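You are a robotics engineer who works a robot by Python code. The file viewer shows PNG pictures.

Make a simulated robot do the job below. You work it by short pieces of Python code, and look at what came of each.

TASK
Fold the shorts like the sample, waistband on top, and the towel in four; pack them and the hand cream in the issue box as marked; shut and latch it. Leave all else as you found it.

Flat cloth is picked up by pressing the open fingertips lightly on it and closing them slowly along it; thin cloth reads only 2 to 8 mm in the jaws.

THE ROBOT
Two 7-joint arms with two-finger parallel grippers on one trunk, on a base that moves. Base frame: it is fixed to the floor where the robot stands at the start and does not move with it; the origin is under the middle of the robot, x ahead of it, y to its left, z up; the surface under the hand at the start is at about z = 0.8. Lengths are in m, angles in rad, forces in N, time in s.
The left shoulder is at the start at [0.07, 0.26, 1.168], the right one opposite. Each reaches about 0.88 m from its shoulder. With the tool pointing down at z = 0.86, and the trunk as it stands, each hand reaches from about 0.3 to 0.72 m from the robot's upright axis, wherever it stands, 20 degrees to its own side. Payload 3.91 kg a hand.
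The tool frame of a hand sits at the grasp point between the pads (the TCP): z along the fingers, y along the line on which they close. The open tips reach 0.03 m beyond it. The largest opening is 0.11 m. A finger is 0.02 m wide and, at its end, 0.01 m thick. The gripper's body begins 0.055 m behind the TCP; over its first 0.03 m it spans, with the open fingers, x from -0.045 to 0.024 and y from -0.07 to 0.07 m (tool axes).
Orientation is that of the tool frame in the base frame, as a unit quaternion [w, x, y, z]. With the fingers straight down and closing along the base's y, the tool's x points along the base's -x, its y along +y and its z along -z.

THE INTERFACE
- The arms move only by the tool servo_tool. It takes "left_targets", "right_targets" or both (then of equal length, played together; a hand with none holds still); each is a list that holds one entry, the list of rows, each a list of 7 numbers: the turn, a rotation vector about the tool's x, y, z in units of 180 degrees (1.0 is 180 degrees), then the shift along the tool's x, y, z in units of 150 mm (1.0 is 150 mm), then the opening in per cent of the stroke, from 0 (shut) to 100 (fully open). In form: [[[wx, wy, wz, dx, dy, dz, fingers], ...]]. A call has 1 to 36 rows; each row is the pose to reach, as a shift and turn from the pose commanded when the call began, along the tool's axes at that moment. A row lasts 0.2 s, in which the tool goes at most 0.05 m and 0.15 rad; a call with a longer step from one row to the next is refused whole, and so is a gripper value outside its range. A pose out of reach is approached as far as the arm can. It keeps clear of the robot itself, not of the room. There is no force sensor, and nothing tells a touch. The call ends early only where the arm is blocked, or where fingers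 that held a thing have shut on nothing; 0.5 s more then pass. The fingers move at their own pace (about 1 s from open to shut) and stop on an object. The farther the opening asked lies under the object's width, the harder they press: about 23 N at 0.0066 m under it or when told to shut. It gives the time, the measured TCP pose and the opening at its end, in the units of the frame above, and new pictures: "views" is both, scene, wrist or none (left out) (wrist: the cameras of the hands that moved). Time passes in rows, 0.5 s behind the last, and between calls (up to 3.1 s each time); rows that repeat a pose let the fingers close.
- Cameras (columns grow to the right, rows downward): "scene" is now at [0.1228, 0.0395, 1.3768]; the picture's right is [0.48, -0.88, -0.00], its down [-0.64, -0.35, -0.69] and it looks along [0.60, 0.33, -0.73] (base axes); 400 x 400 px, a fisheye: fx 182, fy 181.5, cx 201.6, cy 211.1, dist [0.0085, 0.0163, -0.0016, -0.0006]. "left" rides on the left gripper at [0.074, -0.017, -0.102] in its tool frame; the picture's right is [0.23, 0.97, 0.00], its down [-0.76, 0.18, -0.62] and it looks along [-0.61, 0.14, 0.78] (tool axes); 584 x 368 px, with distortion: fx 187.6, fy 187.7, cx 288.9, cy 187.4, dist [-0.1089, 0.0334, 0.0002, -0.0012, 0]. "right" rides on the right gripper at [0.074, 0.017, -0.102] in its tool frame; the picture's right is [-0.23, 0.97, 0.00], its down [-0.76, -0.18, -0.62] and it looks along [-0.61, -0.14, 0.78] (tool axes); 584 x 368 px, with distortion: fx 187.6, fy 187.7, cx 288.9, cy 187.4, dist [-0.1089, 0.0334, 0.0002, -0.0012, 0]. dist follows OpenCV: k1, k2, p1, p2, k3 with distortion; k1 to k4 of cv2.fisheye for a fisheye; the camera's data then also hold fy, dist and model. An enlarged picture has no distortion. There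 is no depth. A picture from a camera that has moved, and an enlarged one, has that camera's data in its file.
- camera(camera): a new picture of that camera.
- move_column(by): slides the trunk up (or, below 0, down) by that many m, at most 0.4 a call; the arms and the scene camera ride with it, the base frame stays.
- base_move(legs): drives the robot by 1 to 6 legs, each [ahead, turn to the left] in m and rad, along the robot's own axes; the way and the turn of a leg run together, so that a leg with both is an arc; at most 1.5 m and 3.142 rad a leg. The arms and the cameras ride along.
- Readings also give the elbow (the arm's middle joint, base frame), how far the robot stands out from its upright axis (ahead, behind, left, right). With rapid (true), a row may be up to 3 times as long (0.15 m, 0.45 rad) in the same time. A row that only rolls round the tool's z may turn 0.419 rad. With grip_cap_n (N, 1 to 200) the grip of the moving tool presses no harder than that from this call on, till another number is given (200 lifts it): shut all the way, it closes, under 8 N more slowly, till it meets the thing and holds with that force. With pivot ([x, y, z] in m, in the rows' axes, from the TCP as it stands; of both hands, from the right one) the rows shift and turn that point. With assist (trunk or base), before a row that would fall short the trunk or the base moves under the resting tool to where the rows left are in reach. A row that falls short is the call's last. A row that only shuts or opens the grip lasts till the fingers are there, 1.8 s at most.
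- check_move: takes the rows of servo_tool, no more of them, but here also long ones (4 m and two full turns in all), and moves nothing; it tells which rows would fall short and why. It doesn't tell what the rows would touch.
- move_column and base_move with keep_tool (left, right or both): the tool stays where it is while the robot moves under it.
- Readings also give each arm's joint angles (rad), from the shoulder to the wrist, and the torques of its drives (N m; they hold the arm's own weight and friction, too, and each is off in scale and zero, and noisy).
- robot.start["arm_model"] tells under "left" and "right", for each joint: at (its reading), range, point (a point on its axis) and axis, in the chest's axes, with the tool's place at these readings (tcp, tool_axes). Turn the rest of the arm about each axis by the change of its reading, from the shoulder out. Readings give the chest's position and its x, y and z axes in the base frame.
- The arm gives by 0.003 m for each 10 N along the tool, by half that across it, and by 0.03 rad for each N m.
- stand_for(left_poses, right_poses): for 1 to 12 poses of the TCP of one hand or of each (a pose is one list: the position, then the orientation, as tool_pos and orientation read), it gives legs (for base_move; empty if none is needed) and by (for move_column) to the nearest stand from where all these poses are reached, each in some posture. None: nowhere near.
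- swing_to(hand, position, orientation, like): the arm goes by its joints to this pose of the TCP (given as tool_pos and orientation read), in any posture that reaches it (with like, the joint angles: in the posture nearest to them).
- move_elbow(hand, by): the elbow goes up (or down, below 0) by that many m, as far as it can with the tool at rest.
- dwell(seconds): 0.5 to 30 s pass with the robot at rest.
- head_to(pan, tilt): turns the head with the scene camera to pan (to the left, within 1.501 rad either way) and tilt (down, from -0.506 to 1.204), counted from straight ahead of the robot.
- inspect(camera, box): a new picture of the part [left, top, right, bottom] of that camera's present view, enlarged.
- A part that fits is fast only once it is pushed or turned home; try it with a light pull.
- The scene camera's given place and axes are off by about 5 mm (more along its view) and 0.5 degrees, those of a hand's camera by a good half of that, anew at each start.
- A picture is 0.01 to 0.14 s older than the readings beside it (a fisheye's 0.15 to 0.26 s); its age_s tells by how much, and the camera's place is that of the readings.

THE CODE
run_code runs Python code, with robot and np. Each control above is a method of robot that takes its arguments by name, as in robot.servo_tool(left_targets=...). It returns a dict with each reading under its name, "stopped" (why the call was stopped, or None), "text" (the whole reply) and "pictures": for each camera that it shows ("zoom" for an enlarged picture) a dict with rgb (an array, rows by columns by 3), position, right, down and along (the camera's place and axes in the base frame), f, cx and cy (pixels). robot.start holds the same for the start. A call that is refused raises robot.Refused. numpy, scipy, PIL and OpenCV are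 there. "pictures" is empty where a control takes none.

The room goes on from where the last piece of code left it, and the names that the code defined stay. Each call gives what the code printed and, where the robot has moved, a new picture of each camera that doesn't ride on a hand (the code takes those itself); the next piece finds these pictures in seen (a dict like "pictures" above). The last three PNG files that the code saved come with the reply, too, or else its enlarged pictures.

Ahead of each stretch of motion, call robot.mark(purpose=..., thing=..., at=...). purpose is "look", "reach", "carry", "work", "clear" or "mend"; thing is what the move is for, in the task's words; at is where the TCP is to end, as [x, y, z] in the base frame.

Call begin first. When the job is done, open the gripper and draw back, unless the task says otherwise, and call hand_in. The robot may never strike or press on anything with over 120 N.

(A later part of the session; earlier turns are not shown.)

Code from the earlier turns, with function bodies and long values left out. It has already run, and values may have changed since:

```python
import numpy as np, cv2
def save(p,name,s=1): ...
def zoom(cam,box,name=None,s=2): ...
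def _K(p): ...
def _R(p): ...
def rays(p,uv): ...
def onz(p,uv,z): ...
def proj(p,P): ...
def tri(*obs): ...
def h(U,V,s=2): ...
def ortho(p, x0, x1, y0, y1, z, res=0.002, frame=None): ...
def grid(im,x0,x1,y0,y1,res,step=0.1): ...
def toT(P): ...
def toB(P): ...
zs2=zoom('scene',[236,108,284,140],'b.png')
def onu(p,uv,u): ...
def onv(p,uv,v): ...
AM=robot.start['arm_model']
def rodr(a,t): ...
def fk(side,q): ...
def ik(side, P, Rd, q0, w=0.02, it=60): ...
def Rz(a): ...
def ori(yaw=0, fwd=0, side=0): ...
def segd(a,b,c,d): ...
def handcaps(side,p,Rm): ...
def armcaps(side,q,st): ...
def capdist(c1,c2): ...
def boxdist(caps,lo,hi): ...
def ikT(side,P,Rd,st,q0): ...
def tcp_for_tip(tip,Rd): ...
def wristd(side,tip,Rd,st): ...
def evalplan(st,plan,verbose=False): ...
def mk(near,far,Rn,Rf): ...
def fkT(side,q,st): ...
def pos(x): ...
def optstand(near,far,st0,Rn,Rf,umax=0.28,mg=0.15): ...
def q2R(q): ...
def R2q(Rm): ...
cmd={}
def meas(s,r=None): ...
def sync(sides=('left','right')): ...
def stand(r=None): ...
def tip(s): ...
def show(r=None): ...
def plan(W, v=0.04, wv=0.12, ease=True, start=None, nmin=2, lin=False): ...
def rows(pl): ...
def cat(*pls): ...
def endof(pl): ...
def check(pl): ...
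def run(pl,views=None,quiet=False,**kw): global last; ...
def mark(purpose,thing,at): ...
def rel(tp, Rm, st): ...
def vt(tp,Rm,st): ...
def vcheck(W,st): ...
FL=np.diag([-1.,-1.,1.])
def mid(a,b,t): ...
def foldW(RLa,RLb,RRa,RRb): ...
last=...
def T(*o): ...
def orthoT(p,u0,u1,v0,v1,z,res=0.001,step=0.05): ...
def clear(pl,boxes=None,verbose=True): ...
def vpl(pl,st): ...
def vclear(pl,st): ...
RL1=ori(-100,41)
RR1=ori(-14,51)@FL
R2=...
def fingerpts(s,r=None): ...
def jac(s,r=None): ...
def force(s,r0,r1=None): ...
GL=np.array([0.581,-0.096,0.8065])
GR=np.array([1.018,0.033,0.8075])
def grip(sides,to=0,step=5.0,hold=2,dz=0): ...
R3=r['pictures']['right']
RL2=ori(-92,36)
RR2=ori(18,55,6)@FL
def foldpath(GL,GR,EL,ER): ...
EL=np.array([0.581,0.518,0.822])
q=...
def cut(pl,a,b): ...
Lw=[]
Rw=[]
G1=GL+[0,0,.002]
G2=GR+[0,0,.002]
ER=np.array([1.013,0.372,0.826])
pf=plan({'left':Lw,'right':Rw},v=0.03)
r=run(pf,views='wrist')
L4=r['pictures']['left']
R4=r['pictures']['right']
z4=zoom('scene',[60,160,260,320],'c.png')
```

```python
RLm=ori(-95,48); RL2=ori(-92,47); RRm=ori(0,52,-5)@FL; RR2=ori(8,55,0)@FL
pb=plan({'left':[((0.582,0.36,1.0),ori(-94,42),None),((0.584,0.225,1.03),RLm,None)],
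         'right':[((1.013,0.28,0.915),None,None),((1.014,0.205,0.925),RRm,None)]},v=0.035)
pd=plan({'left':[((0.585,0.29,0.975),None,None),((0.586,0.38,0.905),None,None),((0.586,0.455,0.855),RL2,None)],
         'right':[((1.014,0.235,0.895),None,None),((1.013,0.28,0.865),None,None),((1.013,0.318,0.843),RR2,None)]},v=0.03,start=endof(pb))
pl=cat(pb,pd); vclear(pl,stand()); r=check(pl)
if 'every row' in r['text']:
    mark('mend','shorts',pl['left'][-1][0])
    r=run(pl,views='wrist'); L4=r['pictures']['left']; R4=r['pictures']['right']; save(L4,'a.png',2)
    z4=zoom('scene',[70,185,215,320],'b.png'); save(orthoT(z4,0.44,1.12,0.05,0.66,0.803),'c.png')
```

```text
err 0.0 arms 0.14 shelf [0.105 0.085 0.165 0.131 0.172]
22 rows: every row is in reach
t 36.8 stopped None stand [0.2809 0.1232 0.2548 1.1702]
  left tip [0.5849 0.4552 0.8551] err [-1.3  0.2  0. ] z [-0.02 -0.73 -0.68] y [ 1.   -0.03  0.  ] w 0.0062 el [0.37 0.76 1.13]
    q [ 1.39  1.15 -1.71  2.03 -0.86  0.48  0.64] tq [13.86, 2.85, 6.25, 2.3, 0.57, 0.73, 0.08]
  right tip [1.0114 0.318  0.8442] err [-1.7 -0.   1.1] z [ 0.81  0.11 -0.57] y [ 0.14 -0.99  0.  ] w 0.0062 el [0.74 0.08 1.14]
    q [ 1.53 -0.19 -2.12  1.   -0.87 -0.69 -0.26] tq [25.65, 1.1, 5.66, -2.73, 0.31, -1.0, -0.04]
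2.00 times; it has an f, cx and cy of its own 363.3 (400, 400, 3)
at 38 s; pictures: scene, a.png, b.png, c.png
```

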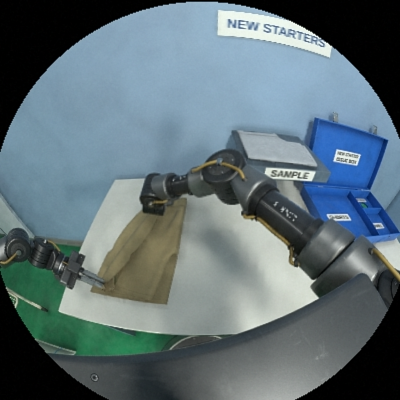

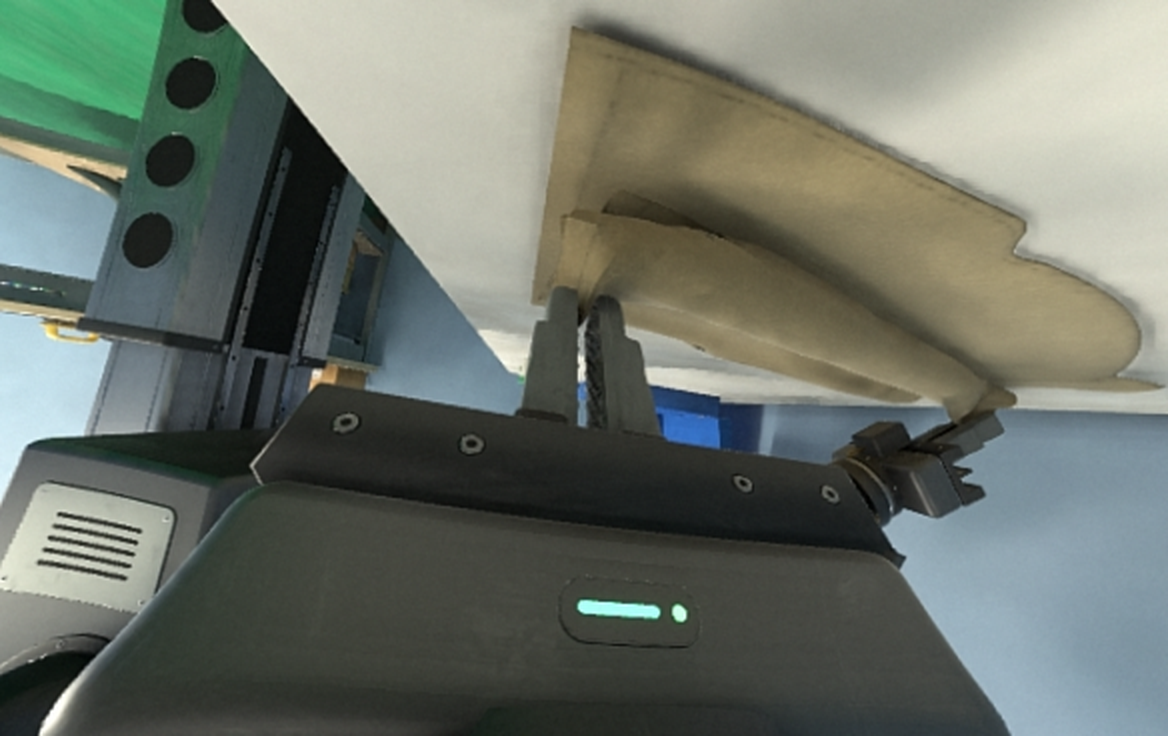

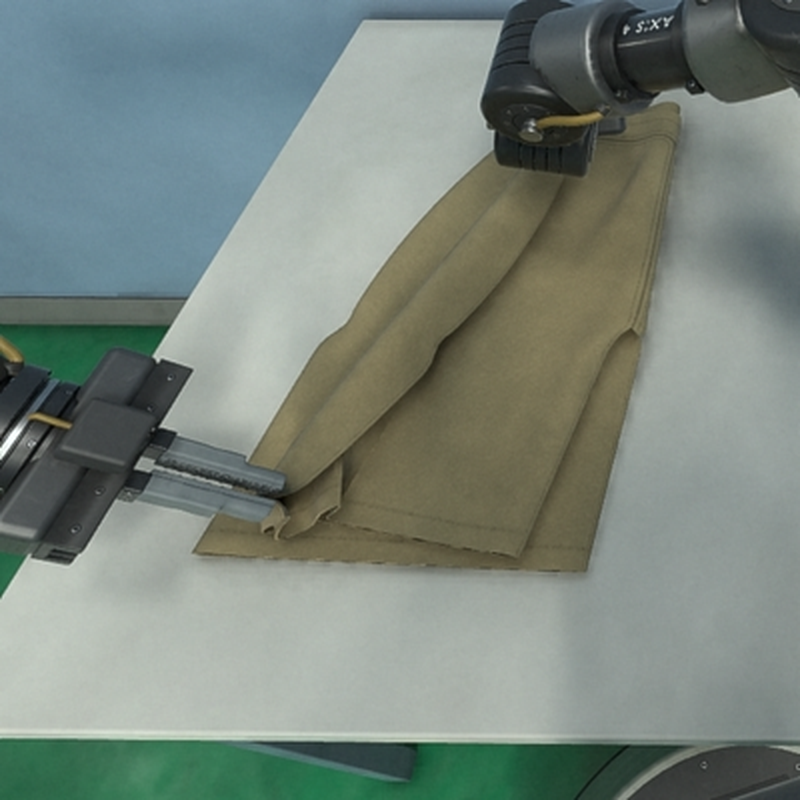

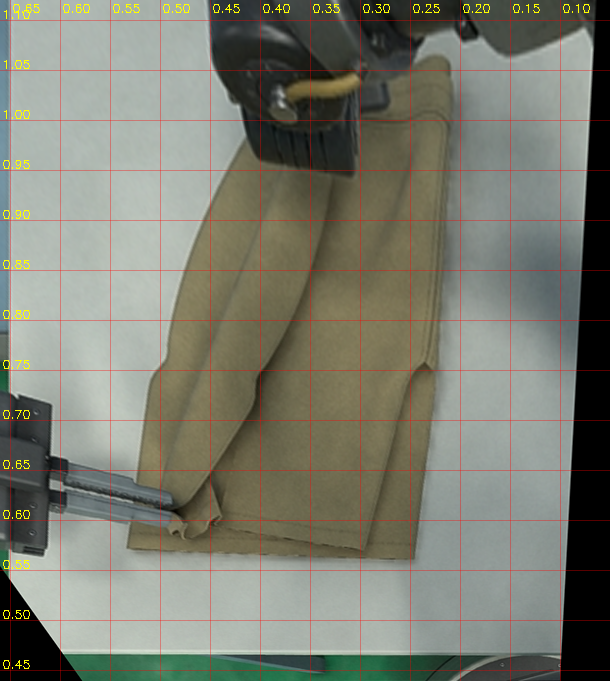

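```python
pb=plan({'left':[((0.585,0.37,0.99),ori(-94,45),None),((0.584,0.29,1.065),None,None),((0.584,0.232,1.088),ori(-95,45),None)],
         'right':[((1.013,0.28,0.90),None,None),((1.013,0.24,0.935),None,None),((1.013,0.212,0.946),RRm,None)]},v=0.035)
vclear(pb,stand()); r=check(pb)
if 'every row' in r['text']:
    mark('mend','shorts',pb['left'][-1][0])
    r=run(pb,views='wrist'); L4=r['pictures']['left']; R4=r['pictures']['right']; save(L4,'a.png',2)
    z4=zoom('scene',[70,165,230,320],'b.png'); save(orthoT(z4,0.44,1.12,0.05,0.66,0.803),'c.png')
```

```text
err 0.0 arms 0.148 shelf [0.112 0.097 0.171 0.136 0.179]
12 rows: every row is in reach
t 40.4 stopped None stand [0.2812 0.1233 0.2549 1.1692]
  left tip [0.5833 0.2312 1.0879] err [-0.9 -0.8 -0.1] z [-0.05 -0.71 -0.71] y [ 1.   -0.08  0.  ] w 0.0062 el [0.53 0.67 1.26]
    q [ 1.84  0.66 -1.38  2.38 -0.81  0.4   1.74] tq [16.83, -0.03, 6.16, -3.26, 1.81, 0.1, 0.01]
  right tip [1.011  0.2117 0.9475] err [-2.  -0.5  1.4] z [ 0.79 -0.05 -0.61] y [ 0.   -1.    0.08] w 0.0062 el [0.77 0.01 1.23]
    q [ 1.75  0.   -1.97  1.33 -1.3  -0.64 -0.01] tq [25.3, 2.48, 6.98, -2.78, -0.31, -1.04, -0.04]
1.84 times; it has an f, cx and cy of its own 334.6 (400, 400, 3)
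at 41 s; pictures: scene, a.png, b.png, c.png
```

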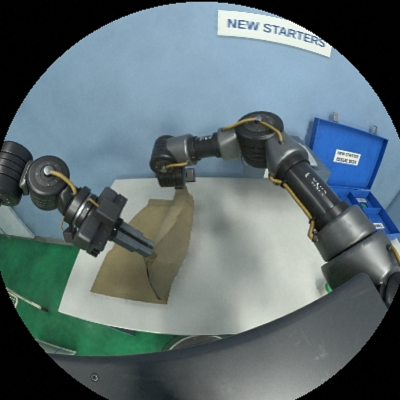

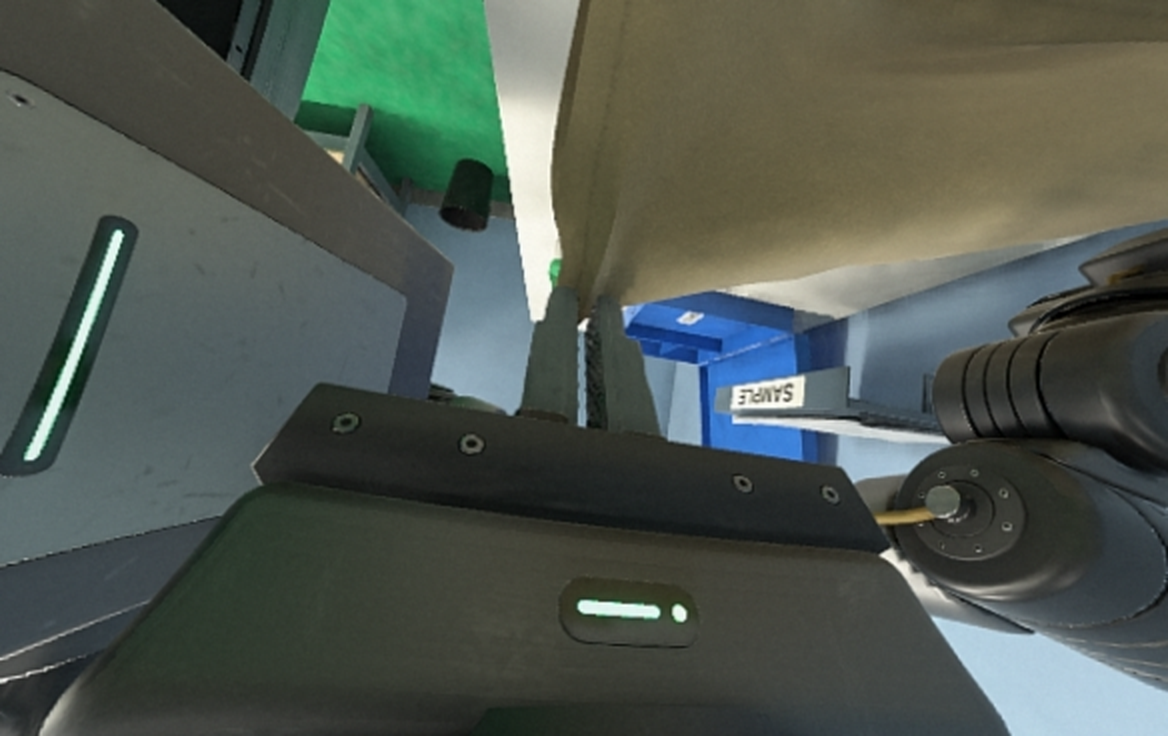

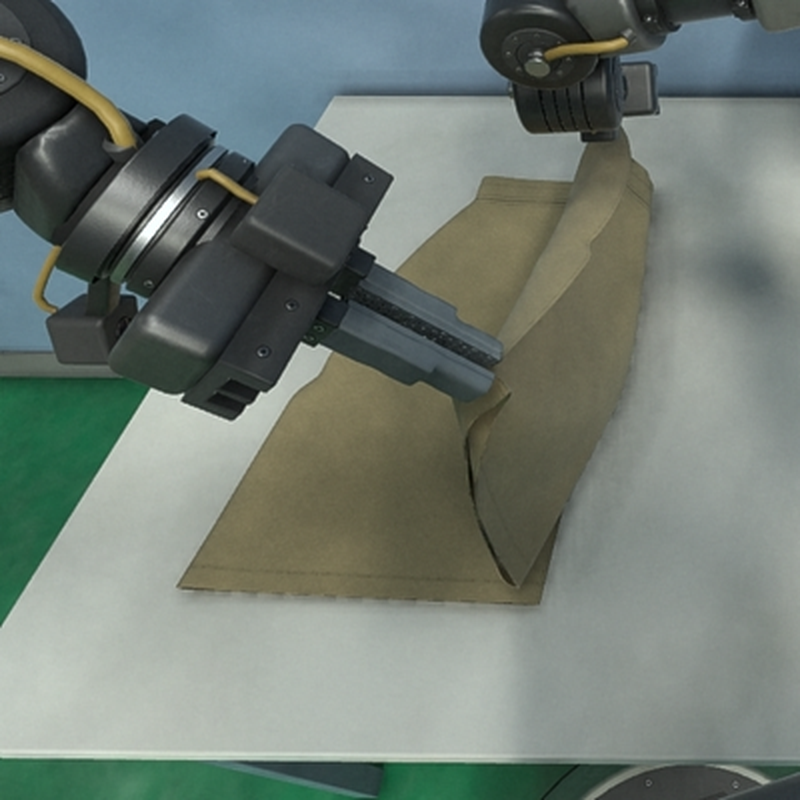

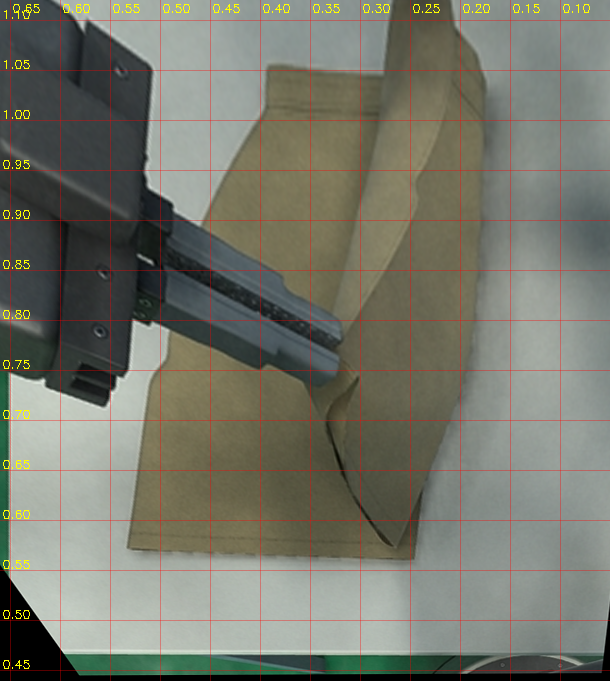

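```python
pd=plan({'left':[((0.584,0.224,1.07),None,None),((0.584,0.26,1.055),None,None),((0.585,0.335,0.99),None,None),((0.586,0.42,0.908),None,None),((0.587,0.488,0.84),RL2,None)],
         'right':[((1.013,0.208,0.935),None,None),((1.013,0.222,0.928),None,None),((1.013,0.262,0.897),None,None),((1.013,0.305,0.86),None,None),((1.013,0.338,0.832),RR2,None)]},v=0.028)
vclear(pd,stand()); r=check(pd)
if 'every row' in r['text']:
    mark('work','shorts',pd['left'][-1][0])
    r=run(pd,views='wrist'); L4=r['pictures']['left']; R4=r['pictures']['right']; save(L4,'a.png',2)
    z4=zoom('scene',[70,185,215,320],'b.png'); save(orthoT(z4,0.44,1.12,0.05,0.66,0.803),'c.png')
```

```text
err 0.0 arms 0.145 shelf [0.12  0.104 0.169 0.134 0.177]
16 rows: every row is in reach
t 46.7 stopped None stand [0.2807 0.1233 0.2548 1.1686]
  left tip [0.5865 0.4881 0.8399] err [-0.6  0.  -0.1] z [-0.02 -0.73 -0.68] y [ 1.   -0.03  0.  ] w 0.0062 el [0.37 0.76 1.13]
    q [ 1.4   1.16 -1.75  1.92 -0.89  0.55  0.53] tq [14.12, 3.49, 5.71, 1.4, 0.08, 0.7, 0.14]
  right tip [1.0107 0.3382 0.8329] err [-2.4  0.3  0.9] z [ 0.81  0.11 -0.57] y [ 0.14 -0.99  0.  ] w 0.0062 el [0.73 0.09 1.12]
    q [ 1.46 -0.23 -2.04  0.86 -0.84 -0.71 -0.39] tq [25.49, 1.09, 5.29, -2.68, 0.46, -1.31, -0.05]
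2.00 times; it has an f, cx and cy of its own 363.3 (400, 400, 3)
at 47 s; pictures: scene, a.png, b.png, c.png
```

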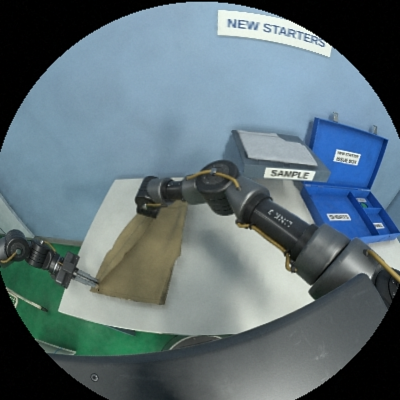

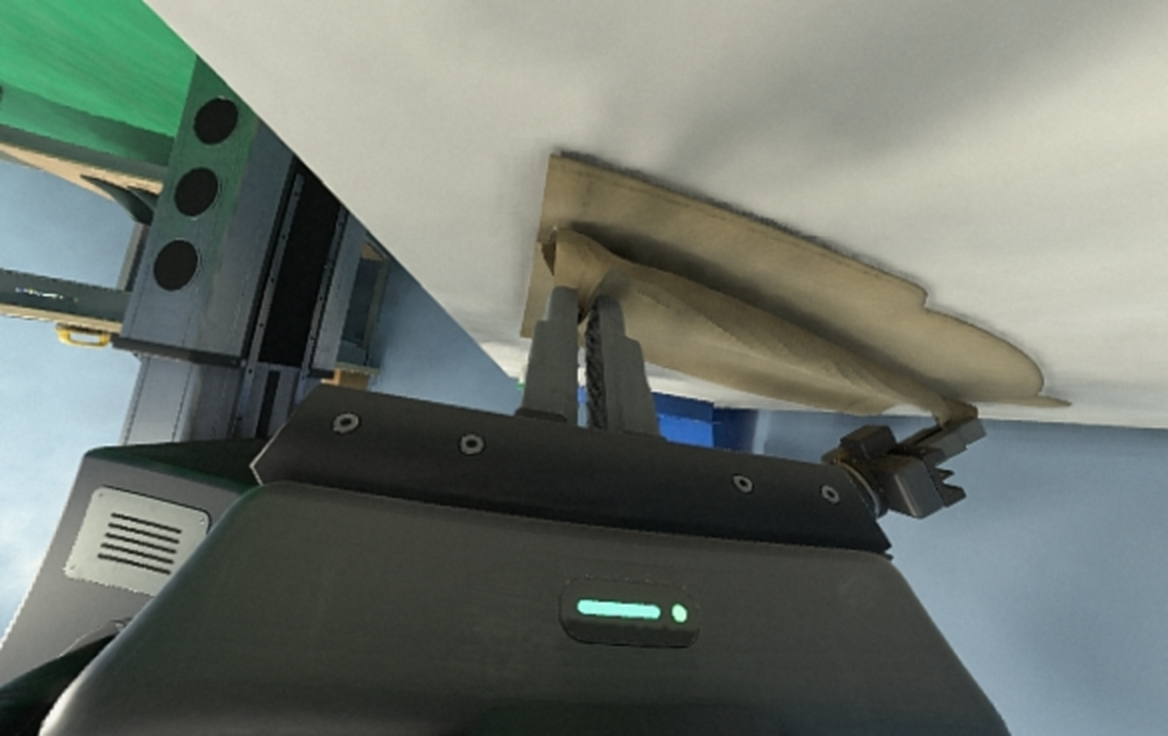

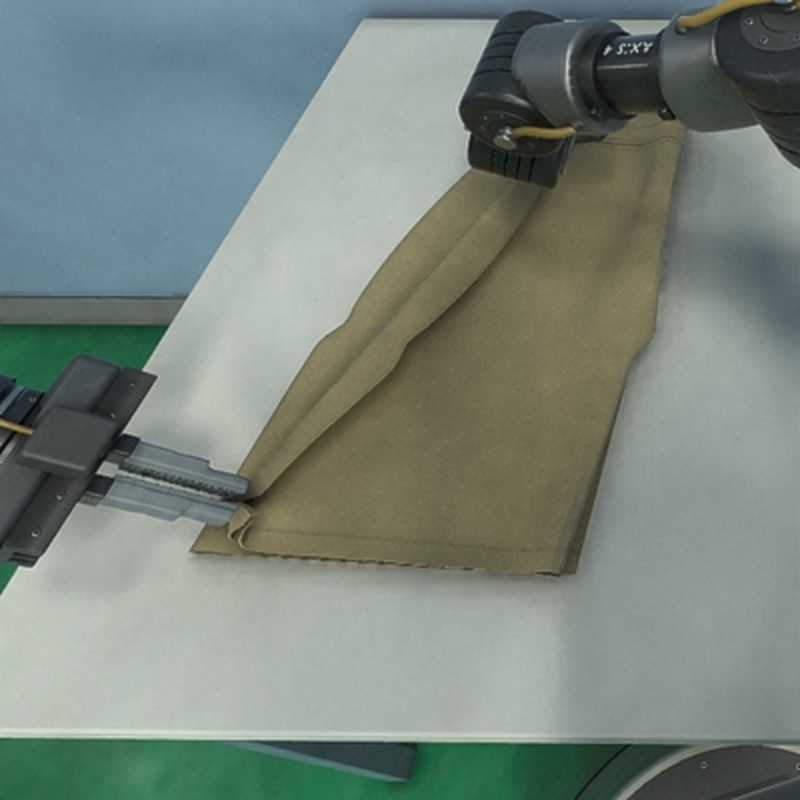

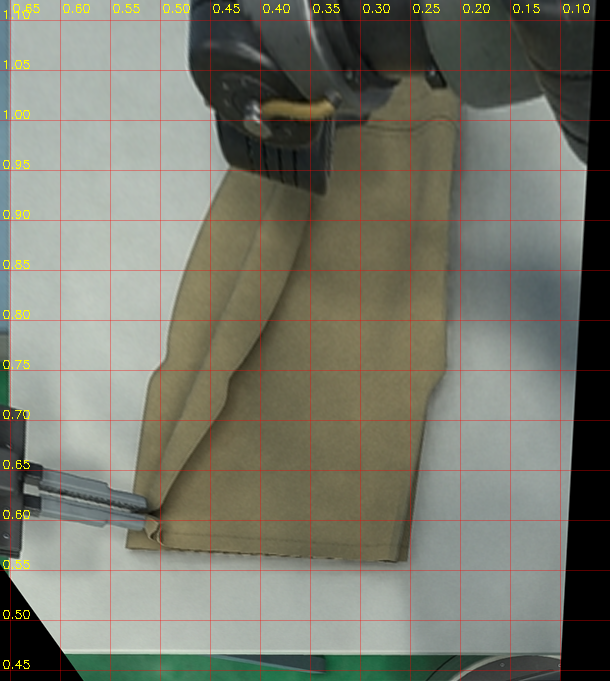

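```python
po={s:[(cmd[s][0],cmd[s][1],32.)] for s in AM}
ps=plan({'left':[((0.587,0.515,0.826),ori(-92,42),None),((0.595,0.545,0.83),None,None),((0.62,0.55,0.90),ori(-85,35),None)],
         'right':[((1.013,0.362,0.826),ori(14,56,4)@FL,None),((1.008,0.395,0.83),ori(22,57,8)@FL,None),((0.985,0.37,0.90),ori(15,52,0)@FL,None)]},v=0.025,start=endof(po))
pl=cat(po,ps); vclear(pl,stand()); r=check(pl)
if 'every row' in r['text']:
    mark('clear','shorts',pl['left'][-1][0])
    r=run(pl,views='wrist'); L4=r['pictures']['left']; R4=r['pictures']['right']; save(L4,'a.png',2); save(R4,'c.png',2)
    z4=zoom('scene',[70,185,215,320],'b.png')
```

```text
err 0.0 arms 0.235 shelf [0.128 0.138 0.277 0.27  0.286]
9 rows: every row is in reach
t 49.8 stopped None stand [0.281  0.1234 0.2548 1.1687]
  left tip [0.6189 0.55   0.9003] err [-1.2 -0.   0.3] z [ 0.05 -0.57 -0.82] y [1.   0.08 0.  ] w 0.0351 el [0.36 0.76 1.17]
    q [ 1.6   1.18 -1.68  1.9  -1.15  0.5   0.63] tq [14.9, -0.06, 6.81, -0.33, 0.82, 0.59, -0.07]
  right tip [0.983  0.3701 0.9011] err [-2.  0.  1.] z [ 0.76  0.21 -0.61] y [ 0.26 -0.97 -0.  ] w 0.0354 el [0.74 0.08 1.16]
    q [ 1.59 -0.19 -1.9   1.03 -0.96 -0.67 -0.43] tq [24.99, 1.2, 6.7, -1.86, 0.55, -1.0, -0.02]
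2.00 times; it has an f, cx and cy of its own 363.3 (400, 400, 3)
at 50 s; pictures: scene, a.png, c.png, b.png
```

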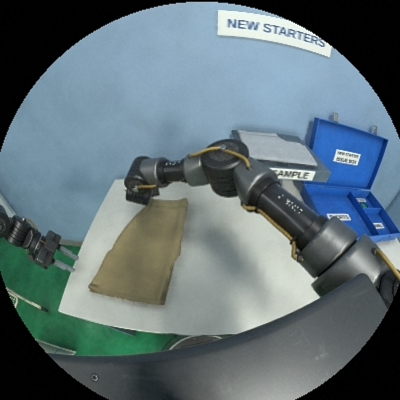

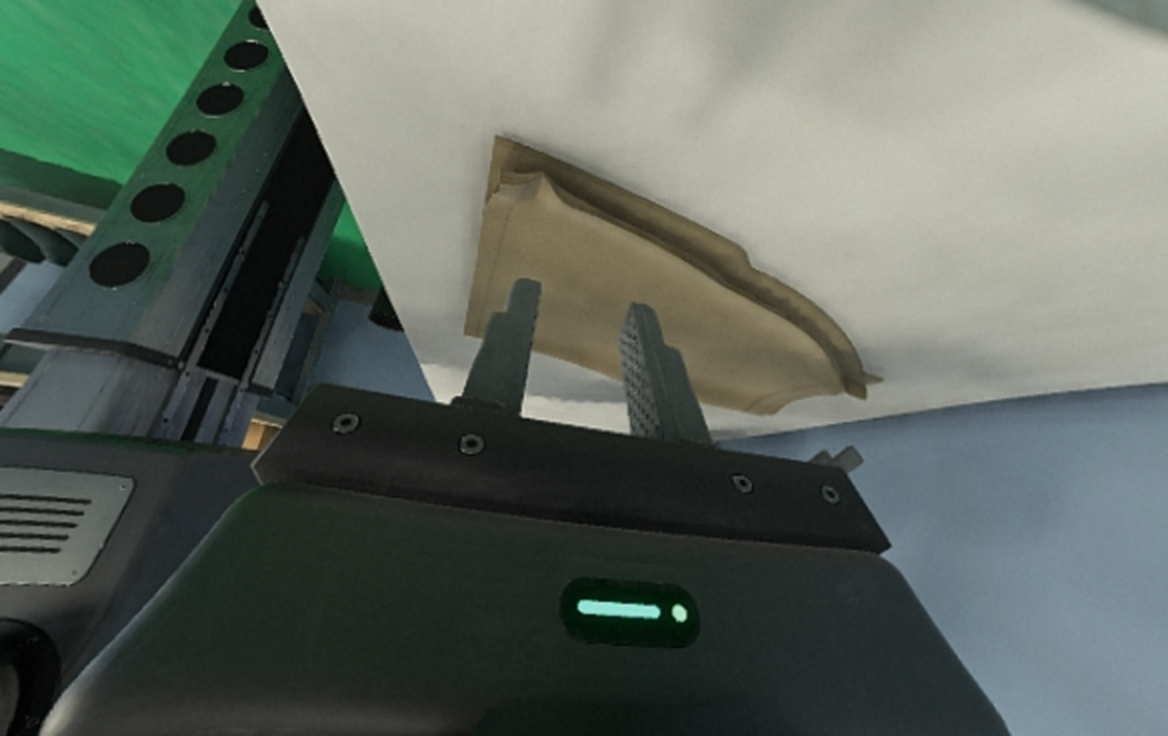

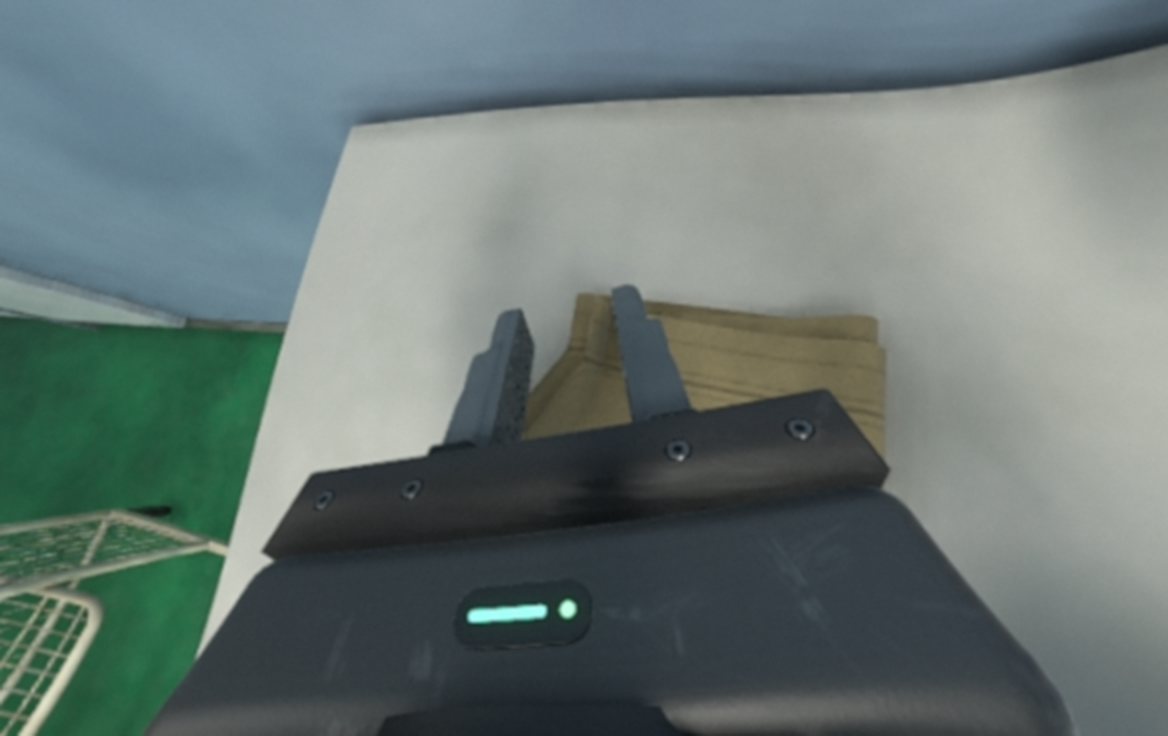

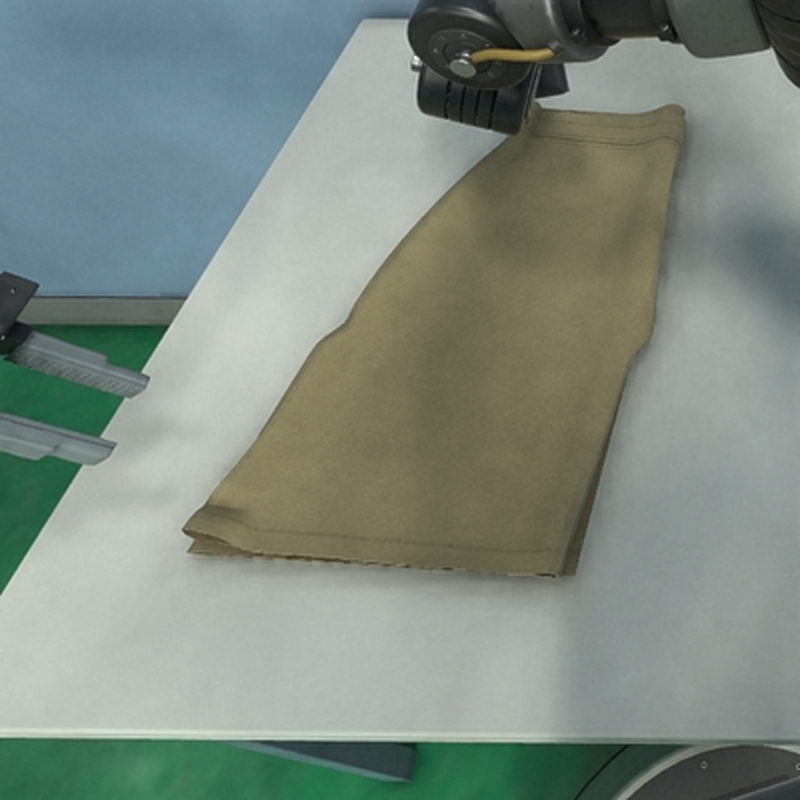

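```python
save(orthoT(z4,0.44,1.12,0.05,0.66,0.806),'a.png')
z6=zoom('scene',[226,120,326,190],'b.png')
zB=zoom('right',[240,120,460,235],'c.png',2)
for z in (0.803,0.81,0.82): print(z,toT(onz(R4,[h(577,294),h(876,318),h(885,348),h(750,314),h(568,347)],z)))
```

```text
2.90 times; it has an f, cx and cy of its own 527.8 (400, 400, 3)
2.47 times; it has an f, cx and cy of its own 462.6 (372, 584, 3)
0.803 [[1.0379 0.3961 0.803 ]
 [1.0322 0.2024 0.803 ]
 [1.0128 0.1981 0.803 ]
 [1.0295 0.2805 0.803 ]
 [0.999  0.3975 0.803 ]]
0.81 [[1.0347 0.3944 0.81  ]
 [1.0292 0.2064 0.81  ]
 [1.0104 0.2023 0.81  ]
 [1.0266 0.2822 0.81  ]
 [0.997  0.3958 0.81  ]]
0.82 [[1.0302 0.392  0.82  ]
 [1.025  0.2121 0.82  ]
 [1.0069 0.2082 0.82  ]
 [1.0224 0.2847 0.82  ]
 [0.9941 0.3933 0.82  ]]
at 50 s; pictures: a.png, b.png, c.png
```

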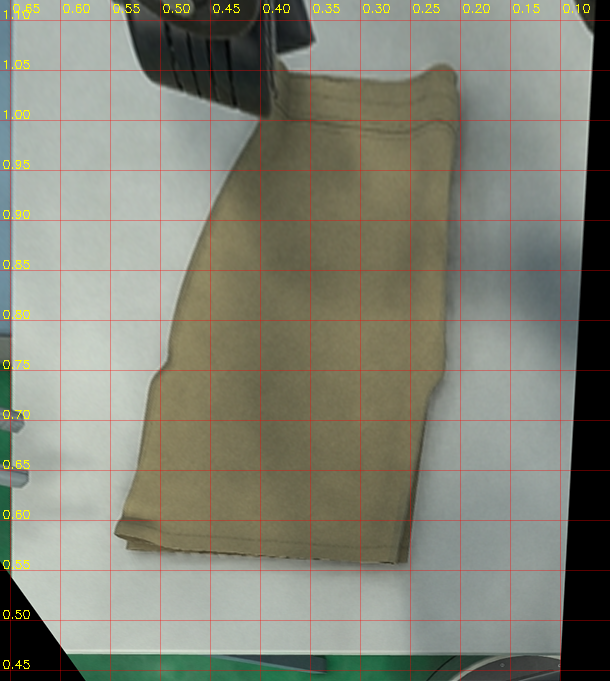

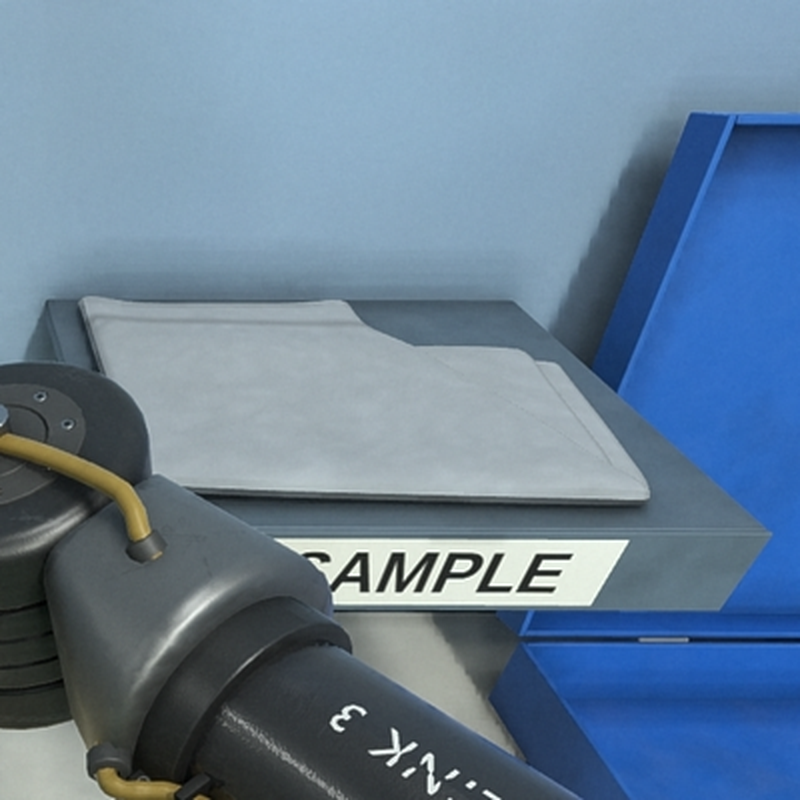

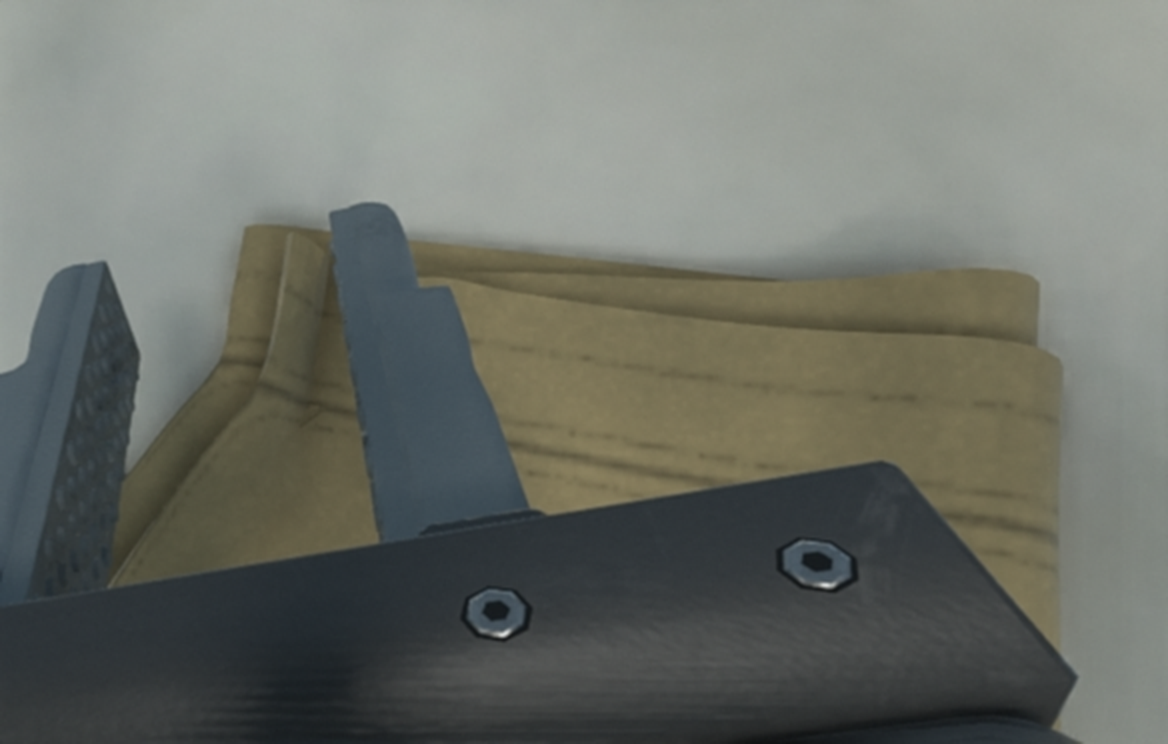

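```python
print('sample hems',T((z6,h(527,349)),(zs2,h(497,342))),T((z6,h(555,362)),(zs2,h(553,364))))
RLw=ori(-15,48,-6)@FL; RRw=ori(15,48,6)@FL
GLw=np.array([1.013,0.378,0.8085]); GRw=np.array([1.004,0.217,0.8085])
pa=plan({'left':[((0.80,0.54,0.93),ori(-140,0,0)@rodr([1,0,0],0)@np.eye(3),40),((0.95,0.42,0.88),RLw,40),(GLw+[0,0,0.022],None,40)],
         'right':[((0.96,0.27,0.90),RRw,40),((0.985,0.22,0.87),None,40),(GRw+[0,0,0.028],None,40)]})
pa=plan({'left':[((0.80,0.52,0.93),mid(cmd['left'][1],RLw,0.5),40),((0.96,0.41,0.88),RLw,40),(GLw+[0,0,0.022],None,40)],
         'right':[((0.96,0.27,0.90),RRw,40),((0.985,0.22,0.87),None,40),(GRw+[0,0,0.028],None,40)]},wv=0.14)
def sweepclose(side,st,inner,w_end=0.008,n=9,hold=3,dz=0.0):
    # close while the hand shifts so that the finger on the side 'inner' (a table direction) stays where it is
    p,Rm,o=st; y=Rm[:,1]*np.sign(Rm[:,1]@np.array(inner,float)); w0=o*0.0011; out=[]
    for i in range(1,n+1):
        w=w0+(w_end-w0)*i/n; out.append((p+y*(w0-w)/2+[0,0,dz*i/n],Rm,w/0.0011))
    return out+[(out[-1][0],Rm,0.)]*hold
pdn=plan({'left':[(GLw,None,None)],'right':[(GRw,None,None)]},v=0.012,start=endof(pa))
pc={'left':sweepclose('left',pdn['left'][-1],[0,-1,0],0.012),'right':sweepclose('right',pdn['right'][-1],[0,1,0],0.012)}
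pl=cat(pa,pdn,pc); vclear(pl,stand()); check(pl)
print(pc['left'][-1][0]+.03*RLw[:,2],pc['right'][-1][0]+.03*RRw[:,2])
```

```text
sample hems (array([ 1.1278, -0.3087,  1.0859]), [0.0001, 0.0001]) (array([ 1.1275, -0.3315,  1.0782]), [0.0006, 0.0006])
   err 0.0 arms 0.032 shelf [0.059 0.041 0.125 0.132 0.143]
37 rows: every row is in reach
[1.0089 0.3626 0.8102] [0.9999 0.2324 0.8102]
at 50 s; pictures: scene
```

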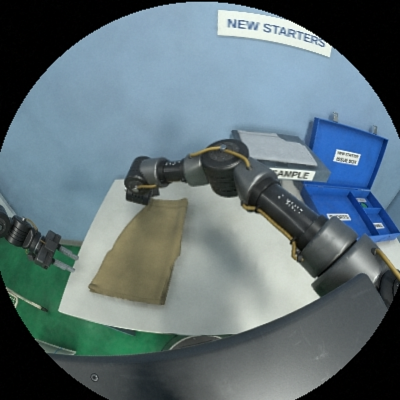

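```python
mark('reach','shorts',tcp_for_tip(GLw,RLw))
r=run(pa,views='wrist'); L5=r['pictures']['left']; R5=r['pictures']['right']
zA=zoom('left',[190,90,390,215],'a.png',2); zB=zoom('right',[190,90,390,215],'b.png',2)
```

```text
t 54.2 stopped None stand [0.281  0.1231 0.2549 1.1698]
  left tip [1.0114 0.3777 0.8314] err [-1.6 -0.3  0.9] z [ 0.7  -0.26 -0.67] y [-0.26 -0.96  0.1 ] w 0.0429 el [0.62 0.57 1.12]
    q [ 1.46  0.3  -1.91  1.16 -0.37 -0.17 -1.21] tq [27.43, 1.04, 6.14, -0.48, 1.69, -0.25, 0.07]
  right tip [1.0028 0.2171 0.8373] err [-1.2  0.   0.7] z [ 0.7   0.26 -0.66] y [ 0.26 -0.96 -0.11] w 0.0443 el [ 0.79 -0.08  1.14]
    q [ 1.54  0.26 -1.97  1.47 -0.71 -0.73 -0.49] tq [25.28, 1.06, 8.51, -0.71, 0.79, -0.84, -0.06]
2.76 times; it has an f, cx and cy of its own 517.6 (372, 584, 3)
2.76 times; it has an f, cx and cy of its own 517.6 (372, 584, 3)
at 54 s; pictures: scene, a.png, b.png
```

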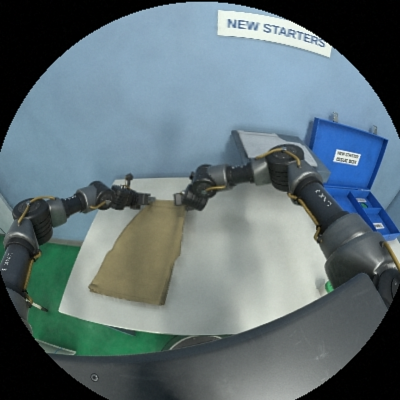

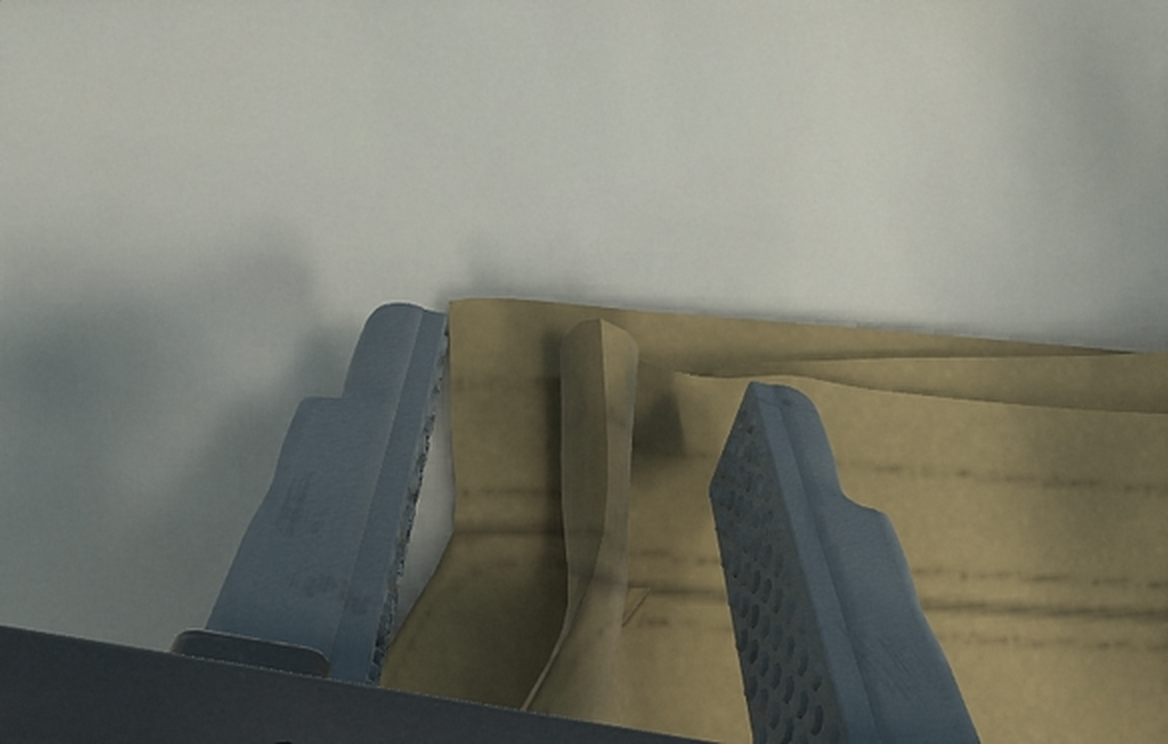

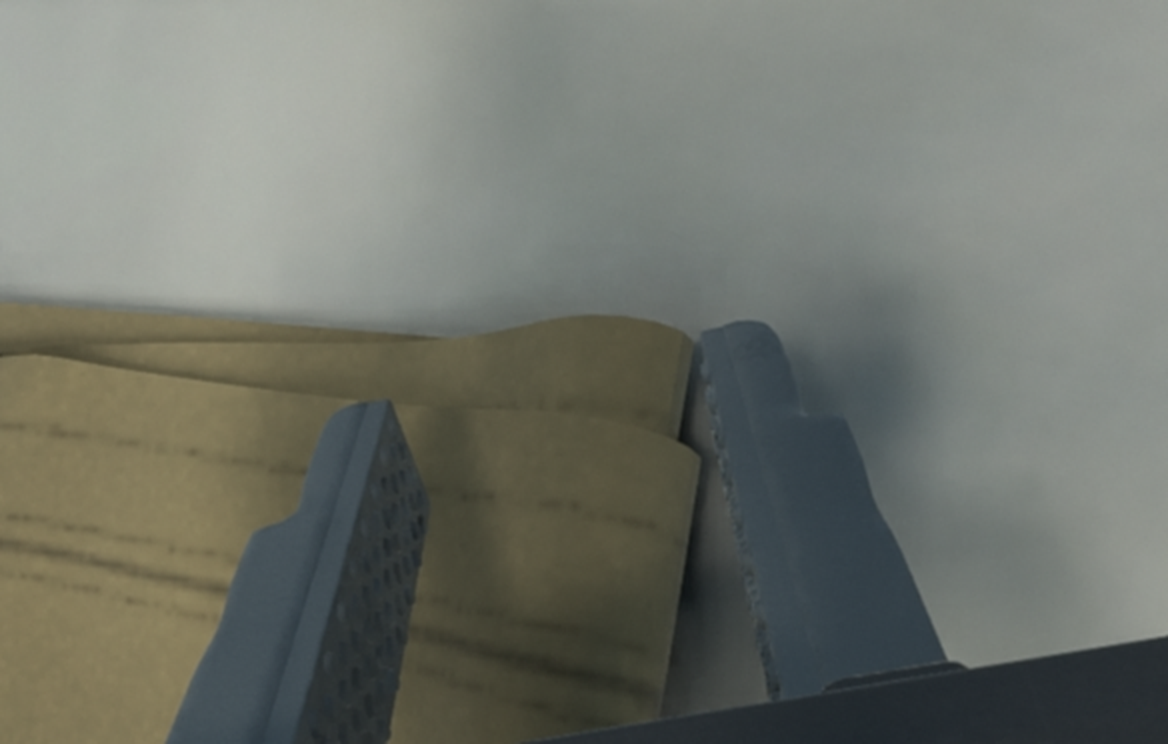

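```python
def fixc(p,s):
    q=dict(p); a,b=((-0.002,0.0012) if s=='left' else (0.0029,-0.0014)); q['position']=np.array(p['position'])+a*np.array(p['right'])+b*np.array(p['down']); return q
zAf=fixc(zA,'left'); zBf=fixc(zB,'right')
for z in (0.803,0.808,0.815): print(z,'L',toT(onz(zAf,[h(450,302),h(453,533),h(390,660),h(760,378)],z))[:,:2].round(4).tolist(),'R',toT(onz(zBf,[h(695,342),h(700,457),h(662,700),h(420,405)],z))[:,:2].round(4).tolist())
def fing(tp,Rm,w): return np.array([np.array(tp)+Rm@np.array([x,y,0]) for y in (-w/2-.008,-w/2,w/2,w/2+.008) for x in (-0.01,)])
print(fing(GLw,RLw,0.044)); print(fing(GRw,RRw,0.044))
```

```text
0.803 L [[1.0397, 0.3924], [0.9998, 0.3955], [0.9797, 0.4076], [1.0254, 0.3358]] R [[1.0286, 0.2049], [1.0079, 0.2021], [0.9655, 0.2049], [1.0161, 0.2562]]
0.808 L [[1.0377, 0.3933], [0.999, 0.3964], [0.9795, 0.4081], [1.0238, 0.3385]] R [[1.0268, 0.2039], [1.0067, 0.2013], [0.9655, 0.2039], [1.0146, 0.2538]]
0.815 L [[1.0349, 0.3947], [0.9978, 0.3976], [0.9792, 0.4088], [1.0216, 0.3422]] R [[1.0243, 0.2025], [1.005, 0.2], [0.9655, 0.2026], [1.0126, 0.2504]]
[[1.0141 0.4078 0.798 ]
 [1.012  0.4001 0.7988]
 [1.0007 0.3578 0.8034]
 [0.9986 0.3502 0.8042]]
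[[0.9896 0.2448 0.8042]
 [0.9917 0.2372 0.8034]
 [1.003  0.1949 0.7988]
 [1.0051 0.1872 0.798 ]]
at 54 s; pictures: none, as the robot has not moved
```

```python
pdn=plan({'left':[(GLw,None,None)],'right':[(GRw,None,None)]},v=0.012)
r=run(pdn)
if max(meas(s)[0][2]-cmd[s][0][2] for s in AM)<0.006:
    mark('work','shorts',cmd['left'][0])
    pc={'left':sweepclose('left',pdn['left'][-1],[0,-1,0],0.012,n=8,hold=2,dz=-0.001),'right':sweepclose('right',pdn['right'][-1],[0,1,0],0.012,n=8,hold=2,dz=-0.001)}
    r=run(pc,views='wrist')
    zA=zoom('left',[190,90,390,215],'a.png',2); zB=zoom('right',[190,90,390,215],'b.png',2)
```

```text
t 55.7 stopped None stand [0.2803 0.1229 0.2548 1.1699]
  left tip [1.0118 0.3776 0.811 ] err [-1.2 -0.3  2.4] z [ 0.7  -0.26 -0.66] y [-0.26 -0.96  0.11] w 0.0429 el [0.62 0.56 1.1 ]
    q [ 1.42  0.28 -1.92  1.12 -0.33 -0.16 -1.24] tq [24.09, 1.02, 4.86, -0.54, 0.89, 0.06, -0.05]
  right tip [1.0024 0.2168 0.811 ] err [-1.7 -0.3  2.4] z [ 0.7   0.26 -0.66] y [ 0.26 -0.96 -0.11] w 0.0443 el [ 0.79 -0.08  1.13]
    q [ 1.49  0.25 -2.    1.43 -0.63 -0.74 -0.53] tq [22.18, 0.76, 7.33, -0.34, 0.66, -0.41, -0.11]
t 58.5 stopped None stand [0.2798 0.1229 0.2548 1.1698]
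  left tip [1.0073 0.3618 0.8125] err [-1.7 -0.9  3.2] z [ 0.7  -0.26 -0.66] y [-0.25 -0.96  0.1 ] w 0.0051 el [0.62 0.56 1.1 ]
    q [ 1.42  0.27 -1.91  1.15 -0.34 -0.22 -1.22] tq [23.14, 0.37, 4.48, -0.1, 0.52, 0.2, 0.06]
  right tip [0.9981 0.2321 0.8127] err [-1.9 -0.2  3.4] z [ 0.71  0.26 -0.66] y [ 0.26 -0.96 -0.1 ] w 0.0086 el [ 0.79 -0.07  1.12]
    q [ 1.48  0.21 -1.98  1.4  -0.66 -0.75 -0.52] tq [21.88, 0.4, 6.93, -0.81, 0.61, -0.37, -0.11]
2.76 times; it has an f, cx and cy of its own 517.6 (372, 584, 3)
2.76 times; it has an f, cx and cy of its own 517.6 (372, 584, 3)
at 59 s; pictures: scene, a.png, b.png
```

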